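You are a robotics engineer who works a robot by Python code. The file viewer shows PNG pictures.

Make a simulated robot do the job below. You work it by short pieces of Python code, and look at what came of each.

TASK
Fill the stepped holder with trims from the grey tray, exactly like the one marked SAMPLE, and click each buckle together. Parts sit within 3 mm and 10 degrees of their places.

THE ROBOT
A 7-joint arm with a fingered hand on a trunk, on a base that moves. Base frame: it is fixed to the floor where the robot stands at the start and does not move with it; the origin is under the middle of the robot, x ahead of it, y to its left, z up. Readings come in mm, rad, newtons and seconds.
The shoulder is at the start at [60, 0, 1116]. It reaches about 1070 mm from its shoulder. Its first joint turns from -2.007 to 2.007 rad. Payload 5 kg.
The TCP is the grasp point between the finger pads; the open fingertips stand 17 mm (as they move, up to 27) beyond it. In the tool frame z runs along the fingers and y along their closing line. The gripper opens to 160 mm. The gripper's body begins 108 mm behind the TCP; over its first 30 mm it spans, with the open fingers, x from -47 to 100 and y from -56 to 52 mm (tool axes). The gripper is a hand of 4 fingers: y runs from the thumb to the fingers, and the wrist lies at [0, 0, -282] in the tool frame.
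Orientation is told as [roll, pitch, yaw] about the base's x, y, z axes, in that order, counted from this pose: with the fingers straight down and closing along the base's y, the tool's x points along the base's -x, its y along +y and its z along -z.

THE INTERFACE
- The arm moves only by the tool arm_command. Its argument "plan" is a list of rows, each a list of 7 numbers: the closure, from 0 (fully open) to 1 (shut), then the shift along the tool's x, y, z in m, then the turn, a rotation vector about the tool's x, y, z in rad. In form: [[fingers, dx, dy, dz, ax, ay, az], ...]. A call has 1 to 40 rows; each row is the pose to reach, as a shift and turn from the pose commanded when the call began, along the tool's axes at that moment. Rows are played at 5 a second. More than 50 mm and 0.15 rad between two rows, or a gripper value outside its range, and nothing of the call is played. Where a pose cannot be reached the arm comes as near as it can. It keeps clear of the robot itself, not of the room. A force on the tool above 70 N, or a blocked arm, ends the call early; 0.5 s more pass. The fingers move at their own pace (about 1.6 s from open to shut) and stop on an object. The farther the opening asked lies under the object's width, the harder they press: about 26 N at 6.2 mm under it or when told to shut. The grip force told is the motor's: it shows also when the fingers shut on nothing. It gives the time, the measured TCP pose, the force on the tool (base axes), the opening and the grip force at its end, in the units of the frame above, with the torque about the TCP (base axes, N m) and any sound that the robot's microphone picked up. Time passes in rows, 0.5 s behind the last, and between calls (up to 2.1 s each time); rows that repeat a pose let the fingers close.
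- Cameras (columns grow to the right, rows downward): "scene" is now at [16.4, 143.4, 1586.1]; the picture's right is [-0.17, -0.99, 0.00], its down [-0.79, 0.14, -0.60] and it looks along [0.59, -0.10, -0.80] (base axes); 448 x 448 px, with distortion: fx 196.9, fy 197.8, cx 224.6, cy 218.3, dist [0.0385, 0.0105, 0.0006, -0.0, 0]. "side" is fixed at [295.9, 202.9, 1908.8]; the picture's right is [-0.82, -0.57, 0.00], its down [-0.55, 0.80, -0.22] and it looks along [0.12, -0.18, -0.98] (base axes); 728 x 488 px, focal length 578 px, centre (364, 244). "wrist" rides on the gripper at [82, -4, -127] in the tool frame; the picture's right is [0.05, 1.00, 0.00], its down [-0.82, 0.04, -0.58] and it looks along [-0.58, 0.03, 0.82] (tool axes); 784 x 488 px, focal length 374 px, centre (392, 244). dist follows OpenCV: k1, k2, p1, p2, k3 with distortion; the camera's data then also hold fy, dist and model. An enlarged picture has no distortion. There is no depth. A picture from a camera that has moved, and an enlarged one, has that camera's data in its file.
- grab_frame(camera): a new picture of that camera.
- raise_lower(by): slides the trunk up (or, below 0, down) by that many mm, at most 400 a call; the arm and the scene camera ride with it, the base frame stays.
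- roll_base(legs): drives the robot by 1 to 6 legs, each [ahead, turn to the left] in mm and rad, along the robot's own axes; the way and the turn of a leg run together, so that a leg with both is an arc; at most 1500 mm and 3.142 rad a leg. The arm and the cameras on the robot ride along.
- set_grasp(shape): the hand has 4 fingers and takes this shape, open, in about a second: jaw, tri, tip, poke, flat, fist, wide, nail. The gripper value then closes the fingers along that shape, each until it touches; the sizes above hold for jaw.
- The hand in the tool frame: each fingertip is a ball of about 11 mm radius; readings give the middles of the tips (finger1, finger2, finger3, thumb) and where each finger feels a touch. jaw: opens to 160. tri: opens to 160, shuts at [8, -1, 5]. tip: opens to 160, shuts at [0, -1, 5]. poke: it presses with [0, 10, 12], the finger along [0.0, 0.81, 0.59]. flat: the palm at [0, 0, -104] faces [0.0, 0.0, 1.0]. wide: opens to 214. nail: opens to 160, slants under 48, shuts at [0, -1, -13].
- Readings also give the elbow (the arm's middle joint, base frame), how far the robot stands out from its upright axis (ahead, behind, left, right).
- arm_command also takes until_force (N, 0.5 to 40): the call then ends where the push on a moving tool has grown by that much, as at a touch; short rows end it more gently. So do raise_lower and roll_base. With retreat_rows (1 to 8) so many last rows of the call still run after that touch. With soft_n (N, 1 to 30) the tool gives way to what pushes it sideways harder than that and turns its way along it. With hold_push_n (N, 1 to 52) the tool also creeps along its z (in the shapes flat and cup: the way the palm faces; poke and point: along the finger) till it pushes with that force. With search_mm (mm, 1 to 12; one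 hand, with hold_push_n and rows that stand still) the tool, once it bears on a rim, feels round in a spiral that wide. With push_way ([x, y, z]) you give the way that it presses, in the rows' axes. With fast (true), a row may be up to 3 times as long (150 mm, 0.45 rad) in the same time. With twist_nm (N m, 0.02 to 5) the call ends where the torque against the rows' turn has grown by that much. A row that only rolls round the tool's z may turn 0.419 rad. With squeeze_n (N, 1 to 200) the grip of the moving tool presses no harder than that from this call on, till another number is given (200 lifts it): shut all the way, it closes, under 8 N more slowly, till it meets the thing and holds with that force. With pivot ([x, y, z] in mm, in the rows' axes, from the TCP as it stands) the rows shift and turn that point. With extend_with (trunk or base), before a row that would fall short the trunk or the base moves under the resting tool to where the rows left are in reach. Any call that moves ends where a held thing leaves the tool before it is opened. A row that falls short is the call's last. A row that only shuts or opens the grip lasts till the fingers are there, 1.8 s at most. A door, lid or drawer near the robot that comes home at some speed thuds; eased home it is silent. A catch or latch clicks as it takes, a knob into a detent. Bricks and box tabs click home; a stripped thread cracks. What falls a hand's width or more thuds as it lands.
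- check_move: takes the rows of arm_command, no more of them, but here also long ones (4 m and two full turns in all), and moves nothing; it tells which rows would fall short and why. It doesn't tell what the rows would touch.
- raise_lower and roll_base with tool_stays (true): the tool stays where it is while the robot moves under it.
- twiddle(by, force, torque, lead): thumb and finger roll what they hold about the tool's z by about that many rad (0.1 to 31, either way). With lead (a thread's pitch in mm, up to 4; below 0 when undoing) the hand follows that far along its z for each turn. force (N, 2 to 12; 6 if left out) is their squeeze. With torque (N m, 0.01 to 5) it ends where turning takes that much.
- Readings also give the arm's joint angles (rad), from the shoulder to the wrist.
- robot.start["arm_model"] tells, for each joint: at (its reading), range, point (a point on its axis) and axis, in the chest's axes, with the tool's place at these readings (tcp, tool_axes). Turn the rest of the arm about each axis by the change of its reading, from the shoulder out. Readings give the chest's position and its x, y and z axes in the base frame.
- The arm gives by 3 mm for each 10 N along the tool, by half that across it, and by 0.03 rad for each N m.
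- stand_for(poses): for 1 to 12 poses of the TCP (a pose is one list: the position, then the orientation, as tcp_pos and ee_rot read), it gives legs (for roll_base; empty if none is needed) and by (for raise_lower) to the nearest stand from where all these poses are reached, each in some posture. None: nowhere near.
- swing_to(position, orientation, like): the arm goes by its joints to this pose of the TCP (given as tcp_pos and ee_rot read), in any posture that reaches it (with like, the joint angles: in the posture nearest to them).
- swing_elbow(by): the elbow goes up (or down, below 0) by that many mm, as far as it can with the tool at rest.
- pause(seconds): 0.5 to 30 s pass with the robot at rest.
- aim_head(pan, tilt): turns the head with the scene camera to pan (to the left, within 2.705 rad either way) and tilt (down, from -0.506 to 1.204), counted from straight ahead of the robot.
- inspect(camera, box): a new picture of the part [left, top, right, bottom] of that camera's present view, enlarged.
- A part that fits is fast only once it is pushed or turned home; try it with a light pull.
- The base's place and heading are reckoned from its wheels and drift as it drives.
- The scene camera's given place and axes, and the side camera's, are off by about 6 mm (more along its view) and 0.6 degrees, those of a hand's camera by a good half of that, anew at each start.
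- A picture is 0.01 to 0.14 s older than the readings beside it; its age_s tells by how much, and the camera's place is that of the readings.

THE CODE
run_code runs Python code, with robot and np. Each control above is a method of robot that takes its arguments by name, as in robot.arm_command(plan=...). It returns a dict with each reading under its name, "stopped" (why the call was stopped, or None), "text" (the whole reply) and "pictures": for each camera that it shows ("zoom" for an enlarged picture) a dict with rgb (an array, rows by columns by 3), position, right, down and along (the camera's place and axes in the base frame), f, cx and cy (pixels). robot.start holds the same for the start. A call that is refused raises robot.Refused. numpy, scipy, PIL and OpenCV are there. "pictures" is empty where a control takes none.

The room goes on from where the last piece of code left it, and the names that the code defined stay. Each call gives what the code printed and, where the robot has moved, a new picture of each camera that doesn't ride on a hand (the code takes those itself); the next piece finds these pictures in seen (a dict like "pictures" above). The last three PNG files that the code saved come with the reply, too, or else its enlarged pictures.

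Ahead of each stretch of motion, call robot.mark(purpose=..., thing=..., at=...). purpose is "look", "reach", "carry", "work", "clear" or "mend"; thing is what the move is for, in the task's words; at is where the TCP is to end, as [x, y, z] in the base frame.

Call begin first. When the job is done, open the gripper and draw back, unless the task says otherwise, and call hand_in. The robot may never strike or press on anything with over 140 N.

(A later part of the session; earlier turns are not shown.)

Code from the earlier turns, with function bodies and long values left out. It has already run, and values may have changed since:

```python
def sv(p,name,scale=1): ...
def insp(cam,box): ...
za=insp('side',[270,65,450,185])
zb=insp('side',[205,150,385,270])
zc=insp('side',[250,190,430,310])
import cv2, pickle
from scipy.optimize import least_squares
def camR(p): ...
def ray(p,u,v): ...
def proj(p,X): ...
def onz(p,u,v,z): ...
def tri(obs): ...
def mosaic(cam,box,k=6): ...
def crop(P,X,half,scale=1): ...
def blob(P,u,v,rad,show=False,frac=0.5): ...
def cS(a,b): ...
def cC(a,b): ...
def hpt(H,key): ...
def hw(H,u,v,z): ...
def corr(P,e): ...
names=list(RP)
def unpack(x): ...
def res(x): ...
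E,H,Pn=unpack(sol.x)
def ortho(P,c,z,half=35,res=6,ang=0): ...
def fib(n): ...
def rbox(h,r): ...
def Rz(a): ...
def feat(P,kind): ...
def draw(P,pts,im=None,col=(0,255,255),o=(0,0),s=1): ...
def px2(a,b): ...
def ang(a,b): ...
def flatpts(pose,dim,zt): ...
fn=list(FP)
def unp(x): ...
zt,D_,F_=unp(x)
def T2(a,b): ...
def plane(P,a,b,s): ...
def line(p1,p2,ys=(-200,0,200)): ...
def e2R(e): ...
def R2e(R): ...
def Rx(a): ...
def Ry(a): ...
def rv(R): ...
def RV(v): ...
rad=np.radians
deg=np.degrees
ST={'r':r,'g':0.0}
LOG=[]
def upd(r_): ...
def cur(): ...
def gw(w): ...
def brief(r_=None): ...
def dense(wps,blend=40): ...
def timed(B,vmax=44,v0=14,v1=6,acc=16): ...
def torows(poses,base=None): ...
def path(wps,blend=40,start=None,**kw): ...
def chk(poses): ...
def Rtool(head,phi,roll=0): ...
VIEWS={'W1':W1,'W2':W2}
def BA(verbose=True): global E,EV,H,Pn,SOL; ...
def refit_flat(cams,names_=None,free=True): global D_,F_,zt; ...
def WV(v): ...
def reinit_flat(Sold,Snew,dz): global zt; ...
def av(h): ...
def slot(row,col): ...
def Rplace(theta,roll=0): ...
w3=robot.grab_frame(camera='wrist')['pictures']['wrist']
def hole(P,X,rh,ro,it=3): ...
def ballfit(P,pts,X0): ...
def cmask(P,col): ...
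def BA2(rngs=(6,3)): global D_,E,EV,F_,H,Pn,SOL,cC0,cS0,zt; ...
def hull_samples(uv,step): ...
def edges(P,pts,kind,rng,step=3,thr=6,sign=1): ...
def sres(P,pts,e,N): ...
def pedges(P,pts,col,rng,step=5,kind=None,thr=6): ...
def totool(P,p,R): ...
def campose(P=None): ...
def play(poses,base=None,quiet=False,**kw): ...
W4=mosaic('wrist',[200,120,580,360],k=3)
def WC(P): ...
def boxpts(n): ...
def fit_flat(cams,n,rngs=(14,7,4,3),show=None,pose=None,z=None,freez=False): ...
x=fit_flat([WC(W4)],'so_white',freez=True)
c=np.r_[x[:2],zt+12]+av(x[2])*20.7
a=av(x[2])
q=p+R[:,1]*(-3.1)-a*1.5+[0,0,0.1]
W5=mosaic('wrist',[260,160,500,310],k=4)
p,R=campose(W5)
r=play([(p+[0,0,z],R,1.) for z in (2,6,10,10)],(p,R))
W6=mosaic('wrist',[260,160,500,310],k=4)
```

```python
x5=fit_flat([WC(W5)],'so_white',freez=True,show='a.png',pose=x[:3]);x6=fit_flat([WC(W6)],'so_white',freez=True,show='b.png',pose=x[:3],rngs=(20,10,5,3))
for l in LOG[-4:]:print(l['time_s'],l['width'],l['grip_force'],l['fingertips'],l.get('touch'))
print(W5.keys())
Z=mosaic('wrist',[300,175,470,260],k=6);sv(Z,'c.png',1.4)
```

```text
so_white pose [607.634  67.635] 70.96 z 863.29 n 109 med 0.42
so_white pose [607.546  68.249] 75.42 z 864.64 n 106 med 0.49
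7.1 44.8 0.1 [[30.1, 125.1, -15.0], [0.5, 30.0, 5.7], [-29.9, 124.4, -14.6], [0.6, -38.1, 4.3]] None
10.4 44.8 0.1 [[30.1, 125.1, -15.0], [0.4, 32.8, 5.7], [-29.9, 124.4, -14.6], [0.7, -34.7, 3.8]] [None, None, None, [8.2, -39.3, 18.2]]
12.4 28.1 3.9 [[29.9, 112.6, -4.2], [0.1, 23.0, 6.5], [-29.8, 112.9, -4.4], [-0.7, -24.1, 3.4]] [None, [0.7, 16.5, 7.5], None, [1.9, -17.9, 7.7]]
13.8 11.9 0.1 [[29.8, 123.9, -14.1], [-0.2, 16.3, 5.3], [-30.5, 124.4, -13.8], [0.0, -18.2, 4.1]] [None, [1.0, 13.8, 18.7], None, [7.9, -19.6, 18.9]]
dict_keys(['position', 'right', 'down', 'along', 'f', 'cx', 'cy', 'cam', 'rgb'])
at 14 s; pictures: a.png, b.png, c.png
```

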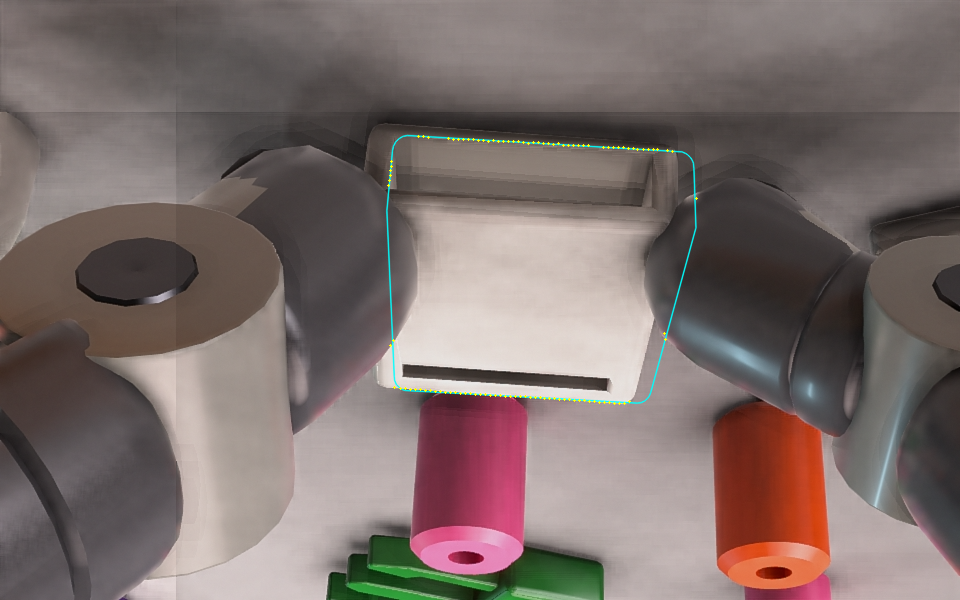

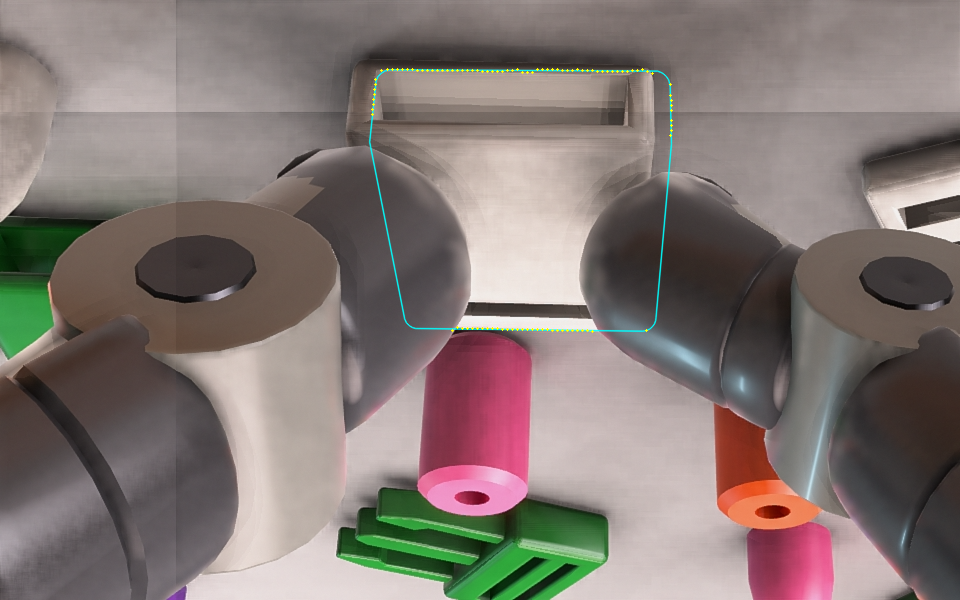

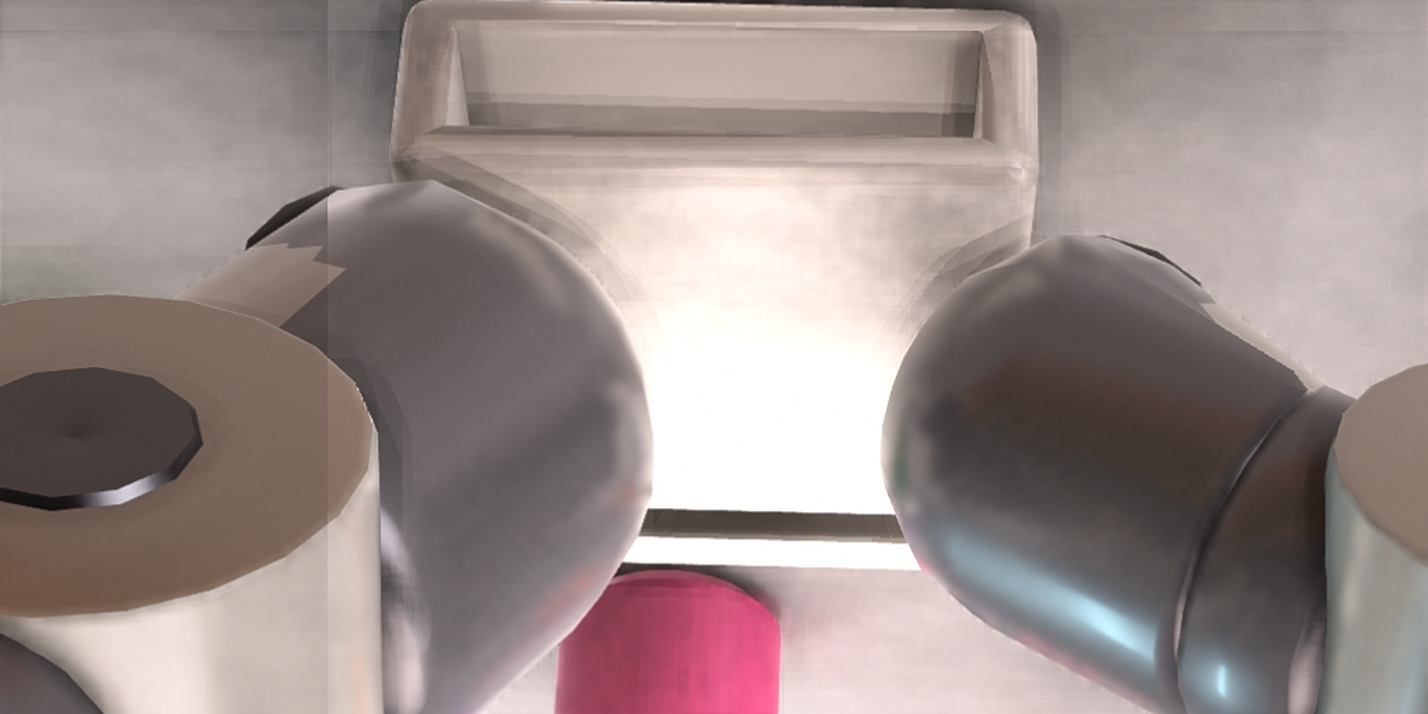

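```python
p,R=campose(W6)
robot.mark(purpose='mend',thing='white buckle socket',at=list(map(float,p+[0,0,10])))
ST['g']=gw(11.9)
r=play([(p+[0,0,-0.7],R,gw(11.9)),(p+[0,0,-0.7],R,1.),(p+[0,0,-0.7],R,1.)],(p,R),squeeze_n=2)
W7=mosaic('wrist',[260,140,500,290],k=4);sv(W7,'a.png');print(campose(W7)[0]-p)
```

```text
time_s: 14.9 | tcp_pos: [615.1, 86.8, 893.1] | ee_rot: [-0.005, -0.436, -1.891] | wrist_force: [0.2, -0.1, 0.6] | mean force: [0.11, 0.1, 0.04] | ft_torque: [0.01, 0.0, 0.01] | width: 8.7 | grip_force: 1.6 | fingertips: [[30.3, 118.6, -9.9], [0.0, 15.9, 7.4], [-30.1, 117.3, -9.5], [0.0, -18.2, 4.1]] | touch: [-, [2.4, 13.4, 18.0], -, [5.5, -19.4, 18.7]] | joint angles: [-0.283, 0.768, 0.063, 1.491, -0.817, 1.415, 0.464] | joints allow a turn about the tool's z of: [4.014, -3.665]
   rows 3 miss [ 1.18  0.21 -0.59] [ 0.03  0.03 -0.01] stopped None
[ 0.051 -0.095 -0.086]
at 15 s; pictures: scene, side, a.png
```

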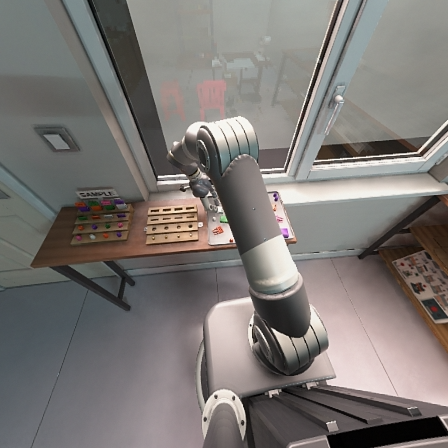

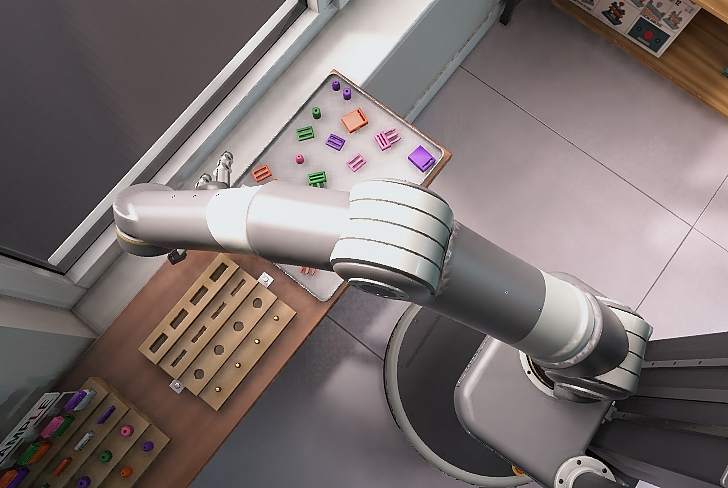

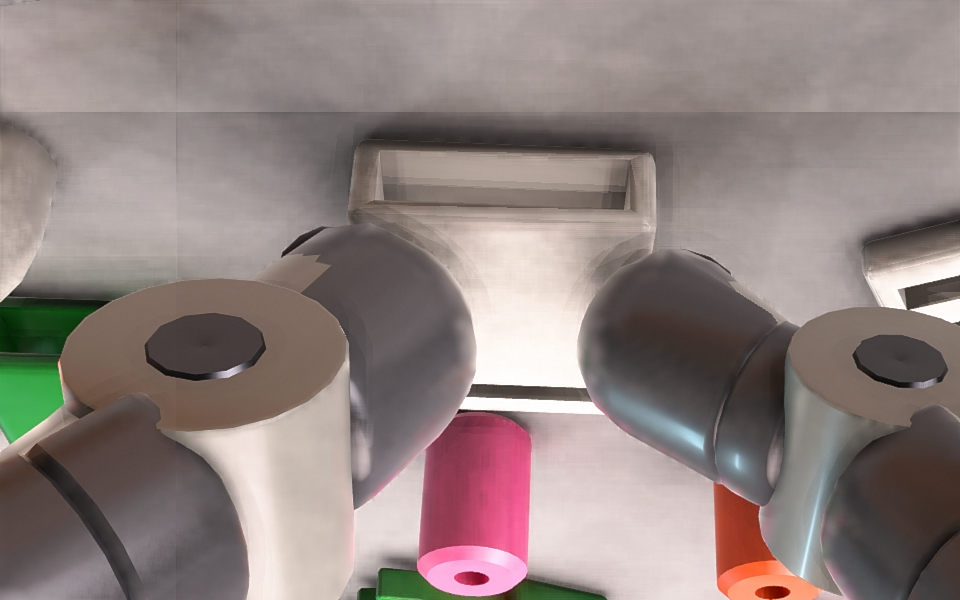

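```python
p,R=campose(W7)
robot.mark(purpose='carry',thing='white buckle socket',at=list(map(float,slot(1,3)+[0,0,40])))
r=play([(p+[0,0,z],R,1.) for z in (2,6,12,12)],(p,R))
W8=mosaic('wrist',[260,140,500,290],k=4);sv(W8,'a.png');print(campose(W8)[0]-p)
sv(insp('scene',[185,170,260,245]),'b.png',2)
```

```text
time_s: 15.9 | tcp_pos: [612.5, 87.7, 904.4] | ee_rot: [-0.004, -0.435, -1.891] | wrist_force: [-0.1, 0.5, -0.4] | ft_torque: [0.02, 0.0, 0.03] | width: 8.7 | grip_force: 1.9 | fingertips: [[30.3, 116.2, -8.5], [0.0, 15.9, 7.4], [-30.1, 116.2, -7.6], [0.0, -18.2, 4.1]] | touch: [-, [2.2, 14.2, 19.3], -, [6.2, -19.6, 19.6]] | joint angles: [-0.284, 0.75, 0.061, 1.489, -0.82, 1.436, 0.449] | joints allow a turn about the tool's z of: [4.014, -3.491]
   rows 4 miss [-1.47  1.2  -1.9 ] [ 0.07 -0.05  0.03] stopped None
[-0.118  0.081  9.587]
at 16 s; pictures: scene, side, a.png, b.png
```

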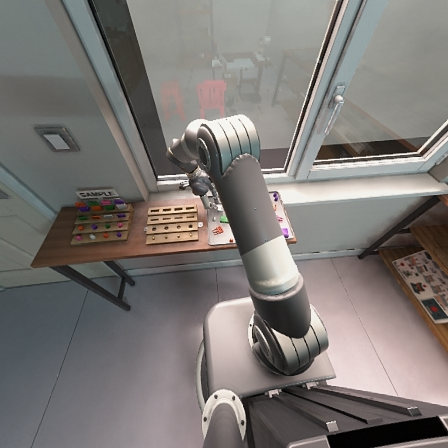

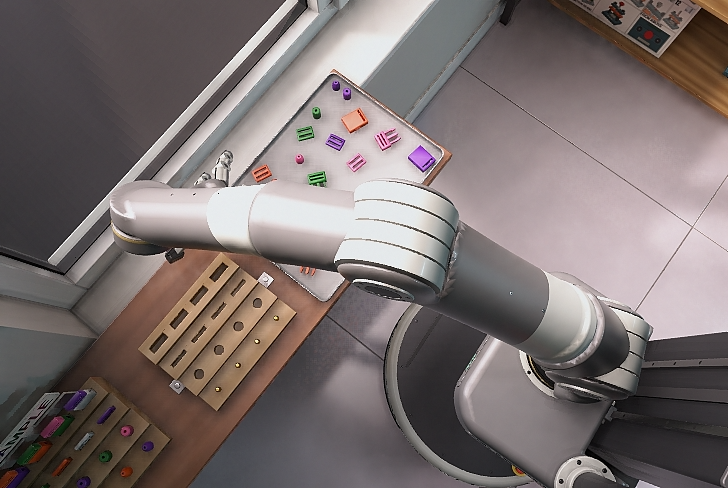

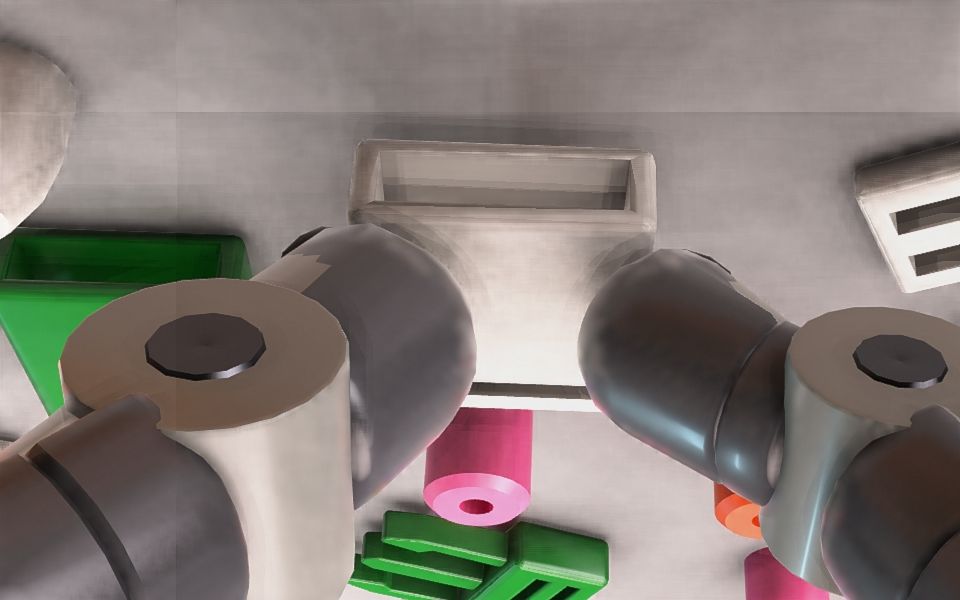

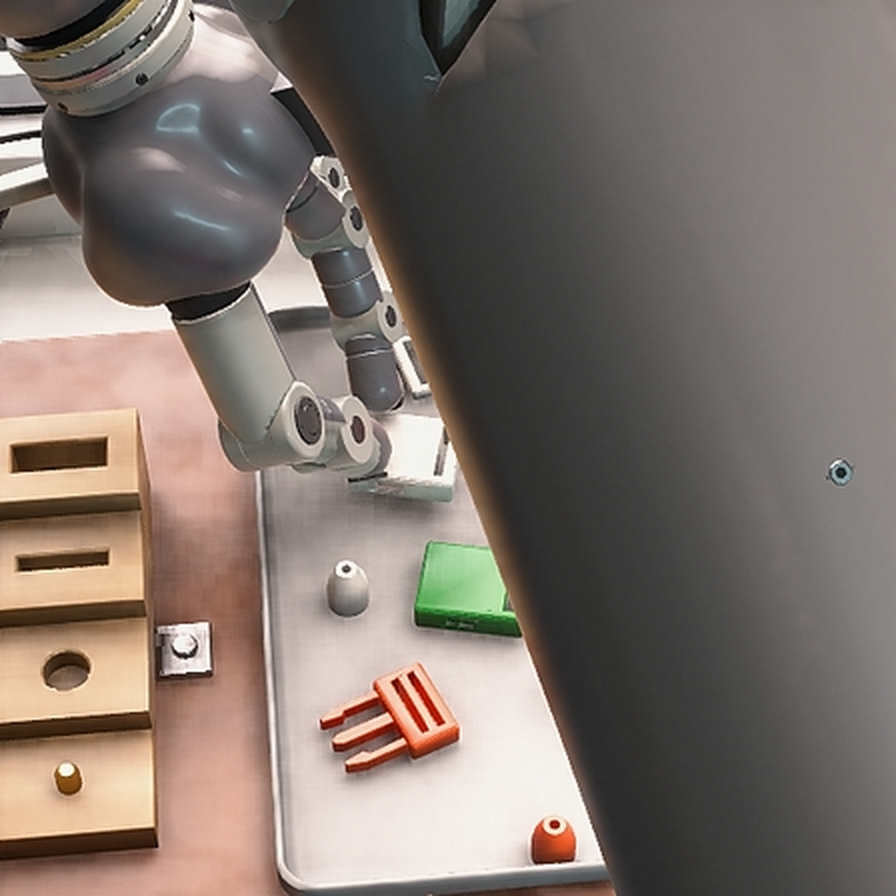

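```python
def ontool(P,u,v,x):
    T=totool(WC(P),*campose(P));d=ray(T,u,v);return T['position']+d*(x-T['position'][0])/d[0]
for nm,u,v,xx in [('idle PIP',1130,375,44),('idle DIP',1150,292,42),('mid PIP',905,465,14),('mid DIP',785,351,12.5),('th IP1',228,432,17),('th IP2',394,339,15)]:
    print(nm,ontool(w3,u/1.5,v/1.5,xx))
w8=robot.grab_frame(camera='wrist')['pictures']['wrist'];sv(w8,'b.png',1.5)
x7=fit_flat([WC(W7)],'so_white',pose=np.r_[607.0,69.3,rad(73.5)],rngs=(5,4,3),show='a.png')
```

```text
idle PIP [ 44.     72.951 -66.256]
idle DIP [ 42.    102.586 -35.446]
mid PIP [ 14.     58.388 -54.532]
mid DIP [ 12.5    47.477 -15.267]
th IP1 [ 17.    -63.5   -55.916]
th IP2 [ 15.    -44.932 -21.093]
so_white pose [607.252  67.786] 73.94 z 864.55 n 103 med 0.29
at 16 s; pictures: b.png, a.png
```

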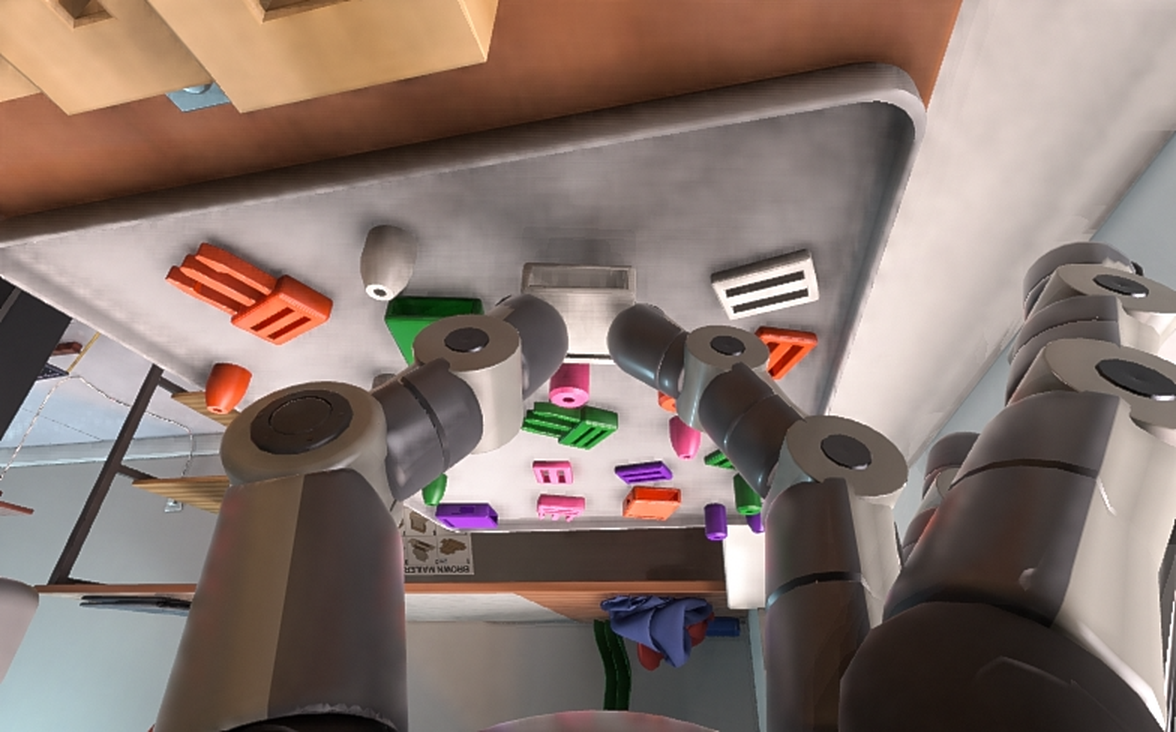

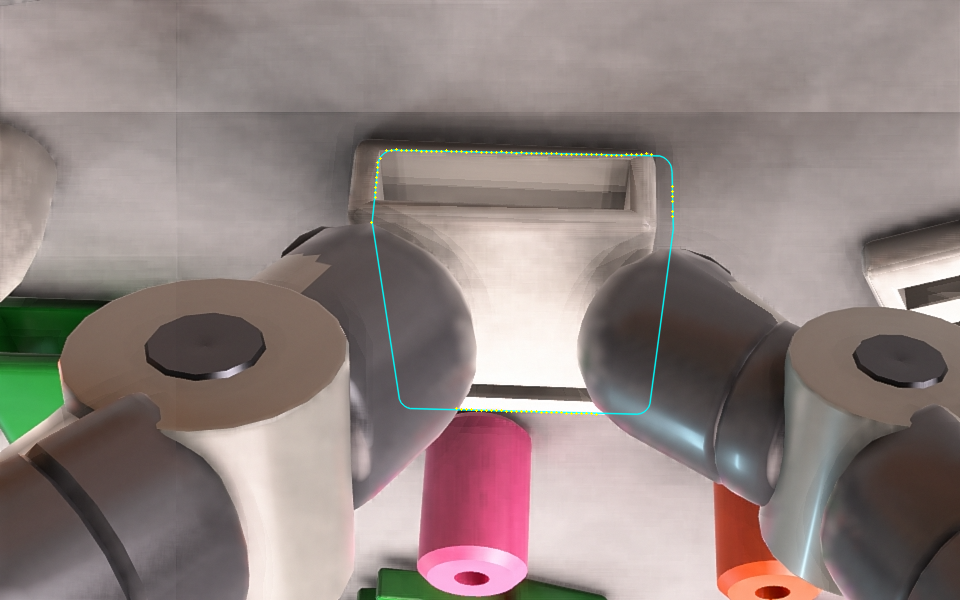

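```python
def handfit(P,B,R0_,c0,pts_uv,sig=(3,3,3,.05,.05,.05)):
    """pose from hand-picked outline pixels"""
    x=np.zeros(6);E_=np.array(pts_uv,float)
    pts=lambda x:B@(R0_@RV(x[3:])).T+c0+R0_@x[:3]
    for it in range(6):
        p_,N=hull_samples(proj(P,pts(x)),1);i=np.linalg.norm(E_[:,None]-p_[None],axis=2).argmin(1);N=N[i]
        s=least_squares(lambda x:np.r_[sres(P,pts(x),E_,N),x/np.array(sig)],x);x=s.x
    print('handfit',x[:3],deg(x[3:]),np.round(s.fun[:-6],1))
    return R0_@RV(x[3:]),c0+R0_@x[:3]
B=boxpts('so_white');P=WC(W7)
Rw,cw=handfit(P,B,Rz(rad(73.5)),np.r_[605.3,69.3,zt+5.8],[(380,139),(500,144),(640,150),(352,170),(350,205),(656,180),(656,220),(475,410),(590,413)],sig=(5,5,.3,.003,.003,.1))
im=W7['rgb'].copy();draw(P,B@Rw.T+cw,im);sv(im,'a.png');print(cw,deg(np.arctan2(Rw[1,0],Rw[0,0])))
Rw2,cw2=handfit(P,B,Rz(rad(73.5)),np.r_[605.3,69.3,zt+5.8],[(380,139),(500,144),(640,150),(352,170),(350,205),(656,180),(656,220),(475,410),(590,413)],sig=(5,5,3,.05,.05,.1))
p,R=campose(W7);print((cw-p)@R)
```

```text
handfit [1.618 0.411 1.106] [ 0.02   0.258 -1.442] [-0.3 -0.5 -0.5 -2.  -0.1 -1.3 -0.7 -2.5 -0.8]
[605.365  70.968 871.451] 72.05814273198077
handfit [2.438 0.572 1.785] [ 0.73   0.462 -2.071] [-0.2 -0.1  0.2 -0.7  0.7 -0.7  0.7 -0.6  0.5]
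[-6.157 -3.147 28.101]
at 16 s; pictures: a.png
```

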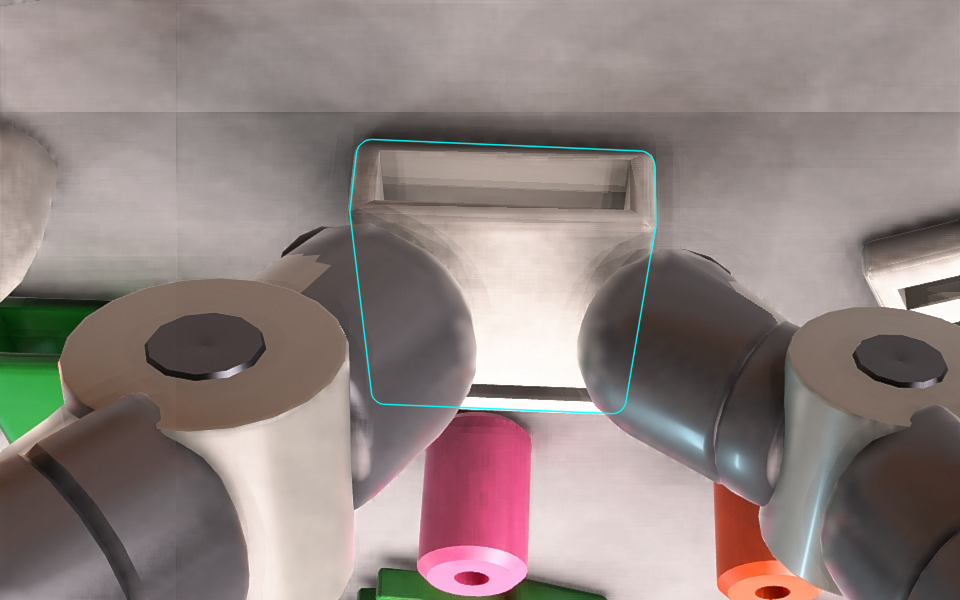

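```python
def toH(X):
    X=np.atleast_2d(X);return np.c_[(X[:,:2]-[H['hx'],H['hy']])@Rz(H['yaw'])[:2,:2],X[:,2]]
# tray rim from the side picture (pixels of the earlier 1.5x zooms)
cza,czb,czc=[corr(z_,E['S']) for z_ in (za,zb,zc)]
for nm,P,u,v in [('back',cza,200,235),('back',czb,200,180),('right',cza,900,395),('right',cza,480,112),('left',czb,250,565),('left',czc,300,585),('front',czc,700,400),('front',cza,980,655)]:
    print(nm,toH(onz(P,u/1.5,v/1.5,zt+9)).round(1))
print('table corners',toH(onz(cza,387/1.5,27/1.5,H['zt'])),toH(onz(cza,1092/1.5,535/1.5,H['zt'])))
print('sample corners',toH(np.array([[676.8-3,470.2-2,0],[508.7-3,480.6-2,0]])))
```

```text
back [[ 163.8 -426.5  873.5]]
back [[ 161.7 -231.9  873.5]]
right [[ -44.9 -520.3  873.5]]
right [[ 120.1 -515.2  873.5]]
left [[  69.9 -148.7  873.5]]
left [[ -57.7 -147.1  873.5]]
front [[-116.6 -264.3  873.5]]
front [[-116.4 -466.4  873.5]]
table corners [[ 167.591 -525.51   860.684]] [[-118.745 -524.95   860.684]]
sample corners [[115.454 191.543   0.   ]
 [-52.967 191.542   0.   ]]
at 16 s; pictures: none, as the robot has not moved
```

```python
def chain(pts,rs,step=5):
    o=[]
    for a,b,ra,rb in zip(pts[:-1],pts[1:],rs[:-1],rs[1:]):
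        a,b=np.array(a,float),np.array(b,float);n_=max(2,int(np.linalg.norm(b-a)/step))
        o+=[np.r_[a+(b-a)*t,ra+(rb-ra)*t] for t in np.linspace(0,1,n_)]
    return np.array(o)
def hand(w,flex=0.):
    """spheres of the hand in the tip shape; w gap of the pads, flex how far the idle fingers bend in (0..1)"""
    k=(w-44)/2;Hd={}
    Hd['finger']=chain([(0,33,-105),(0,58+k*.45,-54),(0,47+k*.85,-17),(0,33+k,5.7)],[14,15,13,11])
    Hd['thumb']=chain([(0,-35,-108),(0,-63+k*-.45,-56),(0,-47-k*.85,-21),(0,-35-k,4)],[16,18,15,12.8])
    Hd['nails']=np.array([[x_,y_,z_,1.5] for x_ in(-6.5,0,6.5) for y_,z_ in[(-35-k-4.5+max(0,44-w)*.1,17.5),(33+k+max(0,w-12)*.1-2,17.8)]])
    for nm,x_ in(('idle+',30),('idle-',-30)):
        Hd[nm]=chain([(x_,33,-105),(x_,73,-66),(x_,102.6-5*flex,-35.4+4*flex),(x_,124.5-12*flex,-14+10*flex)],[14,15,13,11.5])
    Hd['palm']=np.array([[x_,y_,z_,22] for x_ in(-28,0,28) for y_ in(-35,0,35) for z_ in(-126,-147)]+[[0,0,z_,45] for z_ in range(-170,-290,-20)]+[[0,0,-282,58]])
    Hd['camera']=np.array([[87,-4,-133,20],[60,-3,-135,12]])
    return Hd
def sdbox(Q,c,h):
    d=np.abs(Q-c)-h;return np.linalg.norm(np.maximum(d,0),axis=1)+np.minimum(d.max(1),0)
def bx(u0,u1,v0,v1,z0,z1): return np.array([(u0+u1)/2,(v0+v1)/2,(z0+z1)/2]),np.array([(u1-u0)/2,(v1-v0)/2,(z1-z0)/2])
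INTRAY=set(fn)|set(names);PLACED={}
def env(skip=()):
    O={};D=H['D'];L=H['L'];T=H['zt']
    O['table']=bx(-119,168,-525,800,T-30,T);O['trayfloor']=bx(-117,163,-518,-148,T,zt)
    O['rim_b']=bx(160,165,-518,-148,T,zt+10);O['rim_f']=bx(-119,-114,-518,-148,T,zt+10);O['rim_l']=bx(-117,163,-151,-145,T,zt+10);O['rim_r']=bx(-117,163,-521,-515,T,zt+10)
    for i in range(1,5):
        O['step%d'%i]=bx(D*(2-i),D*(3-i),-L,L,T,H['z%d'%i])
        O['sample%d'%i]=bx(31.5+D*(2-i),31.5+D*(3-i),191,407,T,H['z%d'%i])
        O['sampleparts%d'%i]=bx(31.5+D*(2.5-i)-8,31.5+D*(2.5-i)+8,204,395,T,H['z%d'%i]+[50,16,14,20][i-1])
    O['sign']=bx(110,130,215,385,T,T+160);O['wall']=bx(168,400,130,900,0,2000)
    O['frame']=bx(250,330,-900,130,800,890);O['glass']=bx(280,330,-900,130,800,2000);O['mullion']=bx(245,330,-660,-540,800,2000)
    for c in range(4):
        v=(1.5-c)*H['p'];O['peg%d'%c]=bx(H['u4']-4,H['u4']+4,v-4,v+4,T,H['zp'])
    for n,(row,c) in PLACED.items():
        v=(1.5-c)*H['p'];u=H['u%d'%row];hu,hv,hz={'so':(6,17,30),'pl':(5,17,50),'sl':(2.5,16,16),'ba':(8,8,14),'co':(8,8,20)}[n[:2]]
        O[n]=bx(u-hu,u+hu,v-hv,v+hv,T,H['z%d'%row]+hz)
    return {k:v for k,v in O.items() if k not in skip}
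def dists(X,skip=()):
    Q=toH(X);o={k:sdbox(Q,*v) for k,v in env(skip).items()}
    for n in INTRAY:
        if n in skip: continue
        if n in F_:
            f=F_[n];d=D_[n[:2]];q=(X-[f[0],f[1],zt+d[2]])@Rz(f[2]);o[n]=sdbox(q,0,d[:3])
            if n[:2]=='pl':o[n]=np.minimum(o[n],sdbox(q,np.array([-21,0,0]),np.array([12.5,14,3.5])))
        else:
            t=Pn[n];dr=np.hypot(*(X[:,:2]-t[:2]).T)-7.8;dz=X[:,2]-t[2];o[n]=np.hypot(np.maximum(dr,0),np.maximum(dz,0))+np.minimum(np.maximum(dr,dz),0)
    return o
def clear(poses,w=None,flex=.7,skip=(),held=None,lim=12,top=8,handf=None,show=True):
    best={}
    for i,(p,R,g) in enumerate(poses):
        Hd=(handf or hand)(w if w is not None else 160*(1-g),flex)
        if held is not None: Hd['held']=held
        A=np.vstack(list(Hd.values()));lab=np.concatenate([[k]*len(v) for k,v in Hd.items()])
        for k,d in dists(p+A[:,:3]@R.T,skip).items():
            d=d-A[:,3]
            if d.min()>lim: continue
            for l in set(lab[d<=lim]):
                m=d[lab==l].min()
                if (l,k) not in best or m<best[(l,k)][0]:best[(l,k)]=(m,i)
    o=sorted(best.items(),key=lambda t:t[1][0])
    if show: print('  clear:',', '.join('%s/%s %.1f@%d'%(a,b,m,i) for (a,b),(m,i) in o[:top]) or '> %d'%lim)
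    return o
def Rup():
    u=av(H['yaw']);v=av(H['yaw']+np.pi/2);return np.c_[[0,0,1.],v,-u]
def heldsph(n,Rin,cin):
    d=D_[n[:2]];lo=-d[0]-(24.5 if n[:2]=='pl' else 0)
    return np.array([np.r_[cin+Rin@[a,b,c],1.] for a in np.linspace(lo+1,d[0]-1,5) for b in np.linspace(-d[1]+1,d[1]-1,5) for c in(-d[2]+1,d[2]-1)])
def placepose(n,row,col,gap,Rin,cin,du=0,dv=0,Rw=None):
    """tool pose with the part upright and its lower end gap mm over the step"""
    Rw=Rup() if Rw is None else Rw;lo=D_[n[:2]][0]
    foot=hw(H,H['u%d'%row]+du,(1.5-col)*H['p']+dv,H['z%d'%row]+gap)
    R=Rw@Rin.T;return foot+Rw[:,0]*lo-R@cin,R
p7,R7=campose(W7);Rin=R7.T@Rw;cin=(cw-p7)@R7
n='so_white';INTRAY.discard(n)
p,R=campose(W8);q,Q=placepose(n,1,3,12,Rin,cin);print(q,deg(R2e(Q)))
def slerp(Ra,Rb,t): return Ra@RV(rv(Ra.T@Rb)*t)
ps=path([(p+[0,0,45],R),((p+q)/2+[-15,0,75],slerp(R,Q,.5)),(q+[0,0,30],Q),(q,Q)],start=(p,R,1.),blend=60,vmax=36)
clear(ps,w=10,held=heldsph(n,Rin,cin));print(len(ps));chk(ps)
```

```text
[581.608 200.81  957.423] [ -1.263  65.249 175.536]
  clear: > 12
21
every row is in reach
fingertips at the last pose, as now bent (base frame): [[582.0, 84.0, 987.0], [589.0, 184.0, 955.0], [557.0, 86.0, 933.0], [588.0, 218.0, 956.0]]
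at 16 s; pictures: scene, side
```

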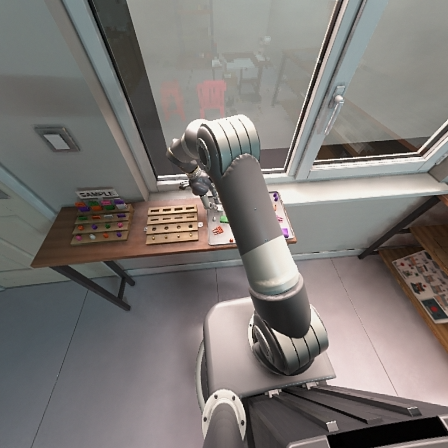

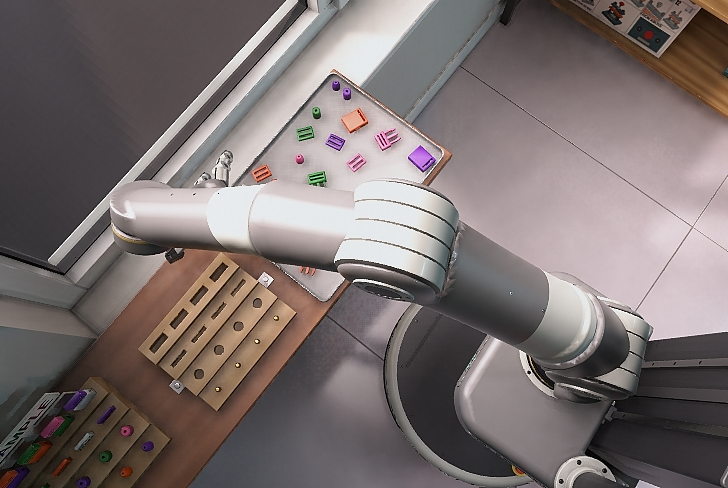

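```python
robot.mark(purpose='carry',thing='white buckle socket',at=list(map(float,q-[0,0,20])))
r=play(ps,(p,R),squeeze_n=3)
w=robot.grab_frame(camera='wrist')['pictures']['wrist'];sv(w,'a.png',1.5)
pc,Rc=campose(w);print(pc-q,deg(rv(Rc@Q.T)))
W9=mosaic('wrist',[300,160,460,280],k=6);sv(W9,'b.png',1.3)
```

```text
time_s: 21.9 | tcp_pos: [584.0, 200.2, 957.3] | ee_rot: [-0.018, 1.139, 3.069] | wrist_force: [0.0, -0.7, 0.8] | ft_torque: [0.02, 0.03, -0.01] | width: 9.3 | grip_force: 3.1 | fingertips: [[30.7, 110.9, -4.0], [-0.7, 14.9, 6.2], [-29.4, 111.5, -4.2], [0.0, -18.2, 4.1]] | touch: [-, [2.7, 13.5, 17.6], -, [5.1, -21.2, 19.0]] | joint angles: [-1.503, 0.682, -0.885, 2.431, 0.855, -0.726, 2.056] | joints allow a turn about the tool's z of: [1.222, -2.793]
   rows 21 miss [ 2.39 -0.61 -0.12] [-0.1  -0.    0.09] stopped None
[1.526 0.095 0.507] [-0.056 -0.133  0.029]
at 22 s; pictures: scene, side, a.png, b.png
```

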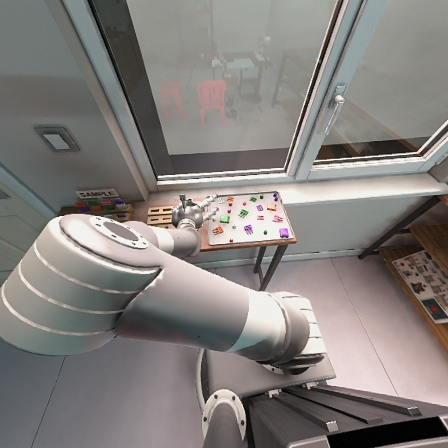

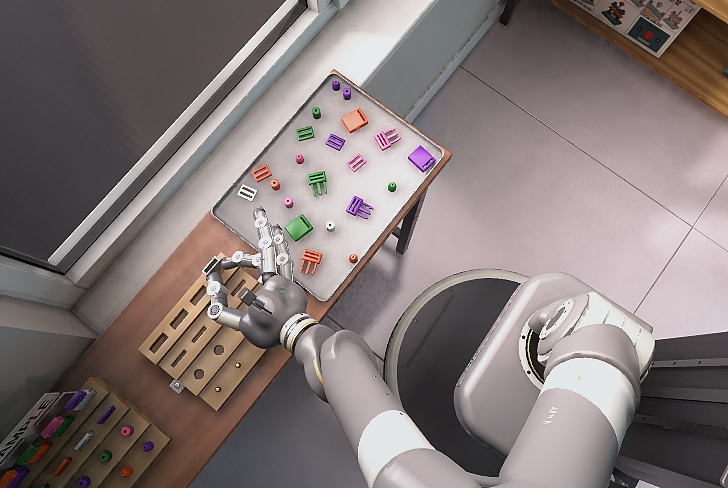

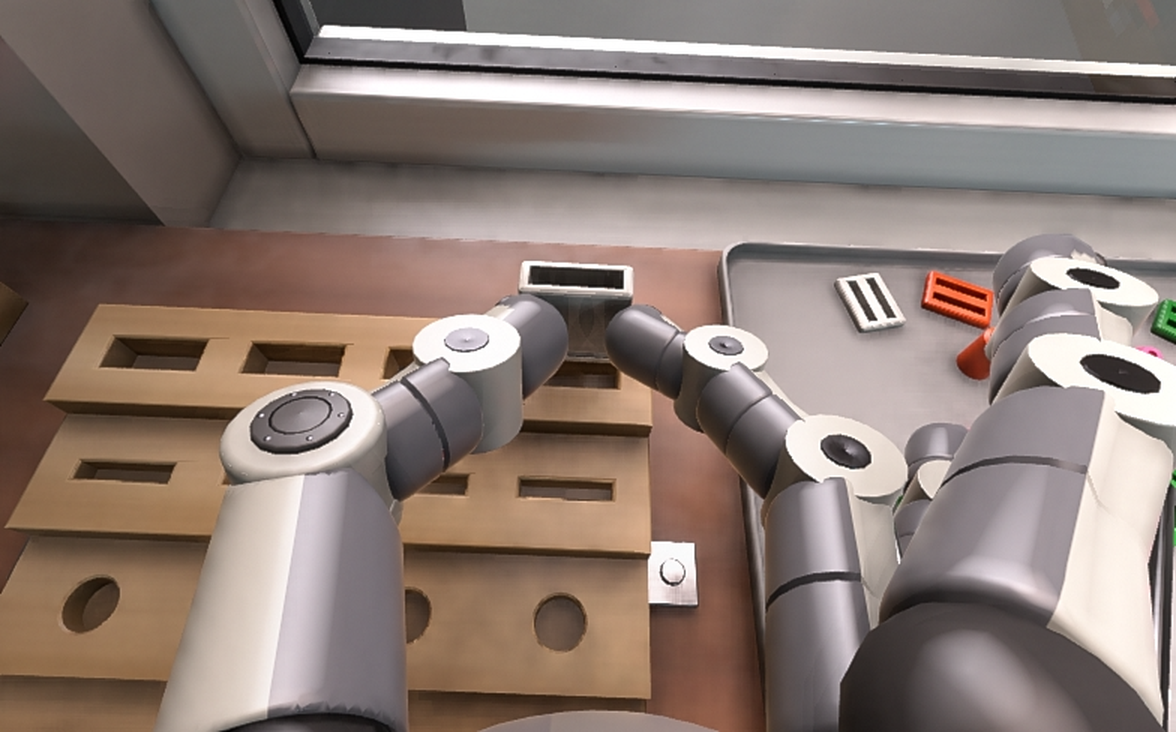

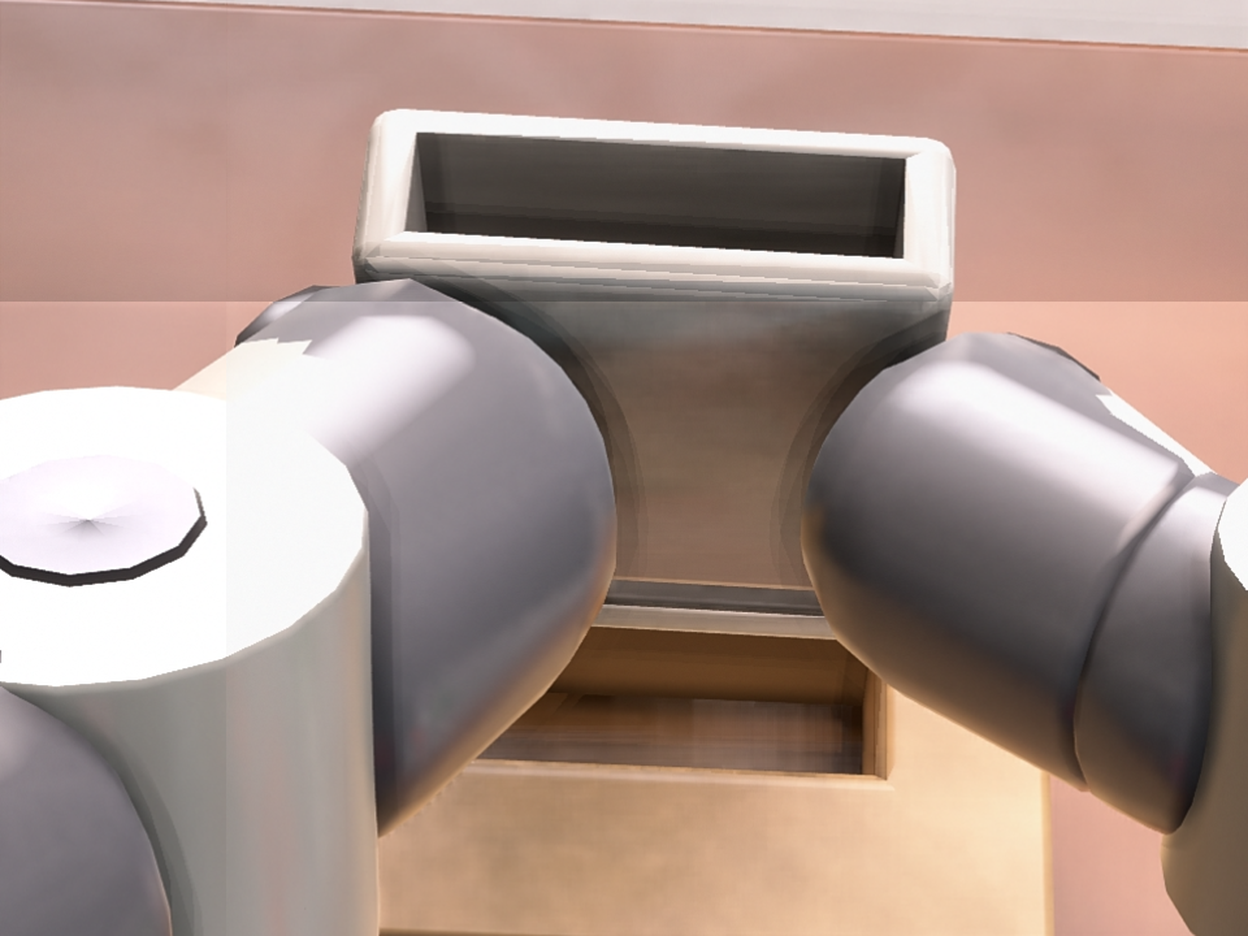

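```python
W10=mosaic('wrist',[0,160,620,488],k=2.5);VIEWS['W10']=W10
def hlines(H,rows=(1,2,3,4),cols=range(4)):
    Ls=[]
    for row in (1,2):
        if row not in rows: continue
        for c in cols:
            q=[hpt(H,('s',row,c,a,b)) for a,b in[(1,1),(1,-1),(-1,-1),(-1,1)]];Ls+=[(q[i],q[(i+1)%4]) for i in range(4)]
    for i in rows:
        z='z%d'%i;q=[hpt(H,('c',e,z,s)) for e,s in[(i-1,1),(i-1,-1),(i,-1),(i,1)]];Ls+=[(q[k],q[(k+1)%4]) for k in range(4)]
    return Ls
def drawH(P,im,H_=None,o=(0,0),s=1):
    H_=H_ or H
    for a,b in hlines(H_):
        if min((a-P['position'])@P['along'],(b-P['position'])@P['along'])<10: continue
        uv=(proj(P,[a,b])-o+.5)*s-.5;cv2.line(im,tuple(np.round(uv[0]*16).astype(int)),tuple(np.round(uv[1]*16).astype(int)),(0,255,255),1,cv2.LINE_AA,4)
    for c in range(4):
        for k,rr in(('h',8.8),('p',2.5)):
            X=hpt(H_,(k,c))+rr*np.array([av(t) for t in np.linspace(0,6.28,30)])
            if ((X-P['position'])@P['along']).min()>10: draw(P,X,im,o=o,s=s)
im=W10['rgb'].copy();drawH(WC(W10),im);sv(im,'a.png')
def zoomat(cam,X,k=6):
    base={'side':robot.start['pictures']['side'],'scene':robot.start['pictures']['scene']}[cam] if cam=='side' else robot.grab_frame(camera=cam)['pictures'][cam]
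    Hh,Ww=base['rgb'].shape[:2];ec=E[{'side':'S','scene':'C','wrist':'W'}[cam]]
    u,v=proj(corr(base,ec),X)[0];w_,h_=Ww/k,Hh/k
    l=int(np.clip(u-w_/2,0,Ww-w_));t=int(np.clip(v-h_/2,0,Hh-h_))
    z=insp(cam,[l,t,int(round(l+w_)),int(round(t+h_))]);z=dict(z);z['cx']-=0;return corr(z,ec)
pc,Rc=campose(W9);cw=pc+Rc@cin;Rw=Rc@Rin
zS=zoomat('side',cw);im=cv2.resize(zS['rgb'],None,fx=2,fy=2,interpolation=cv2.INTER_CUBIC);draw(zS,B@Rw.T+cw,im,s=2,col=(255,0,0));drawH(zS,im,s=2);sv(im,'b.png')
```

```text
at 22 s; pictures: a.png, b.png
```

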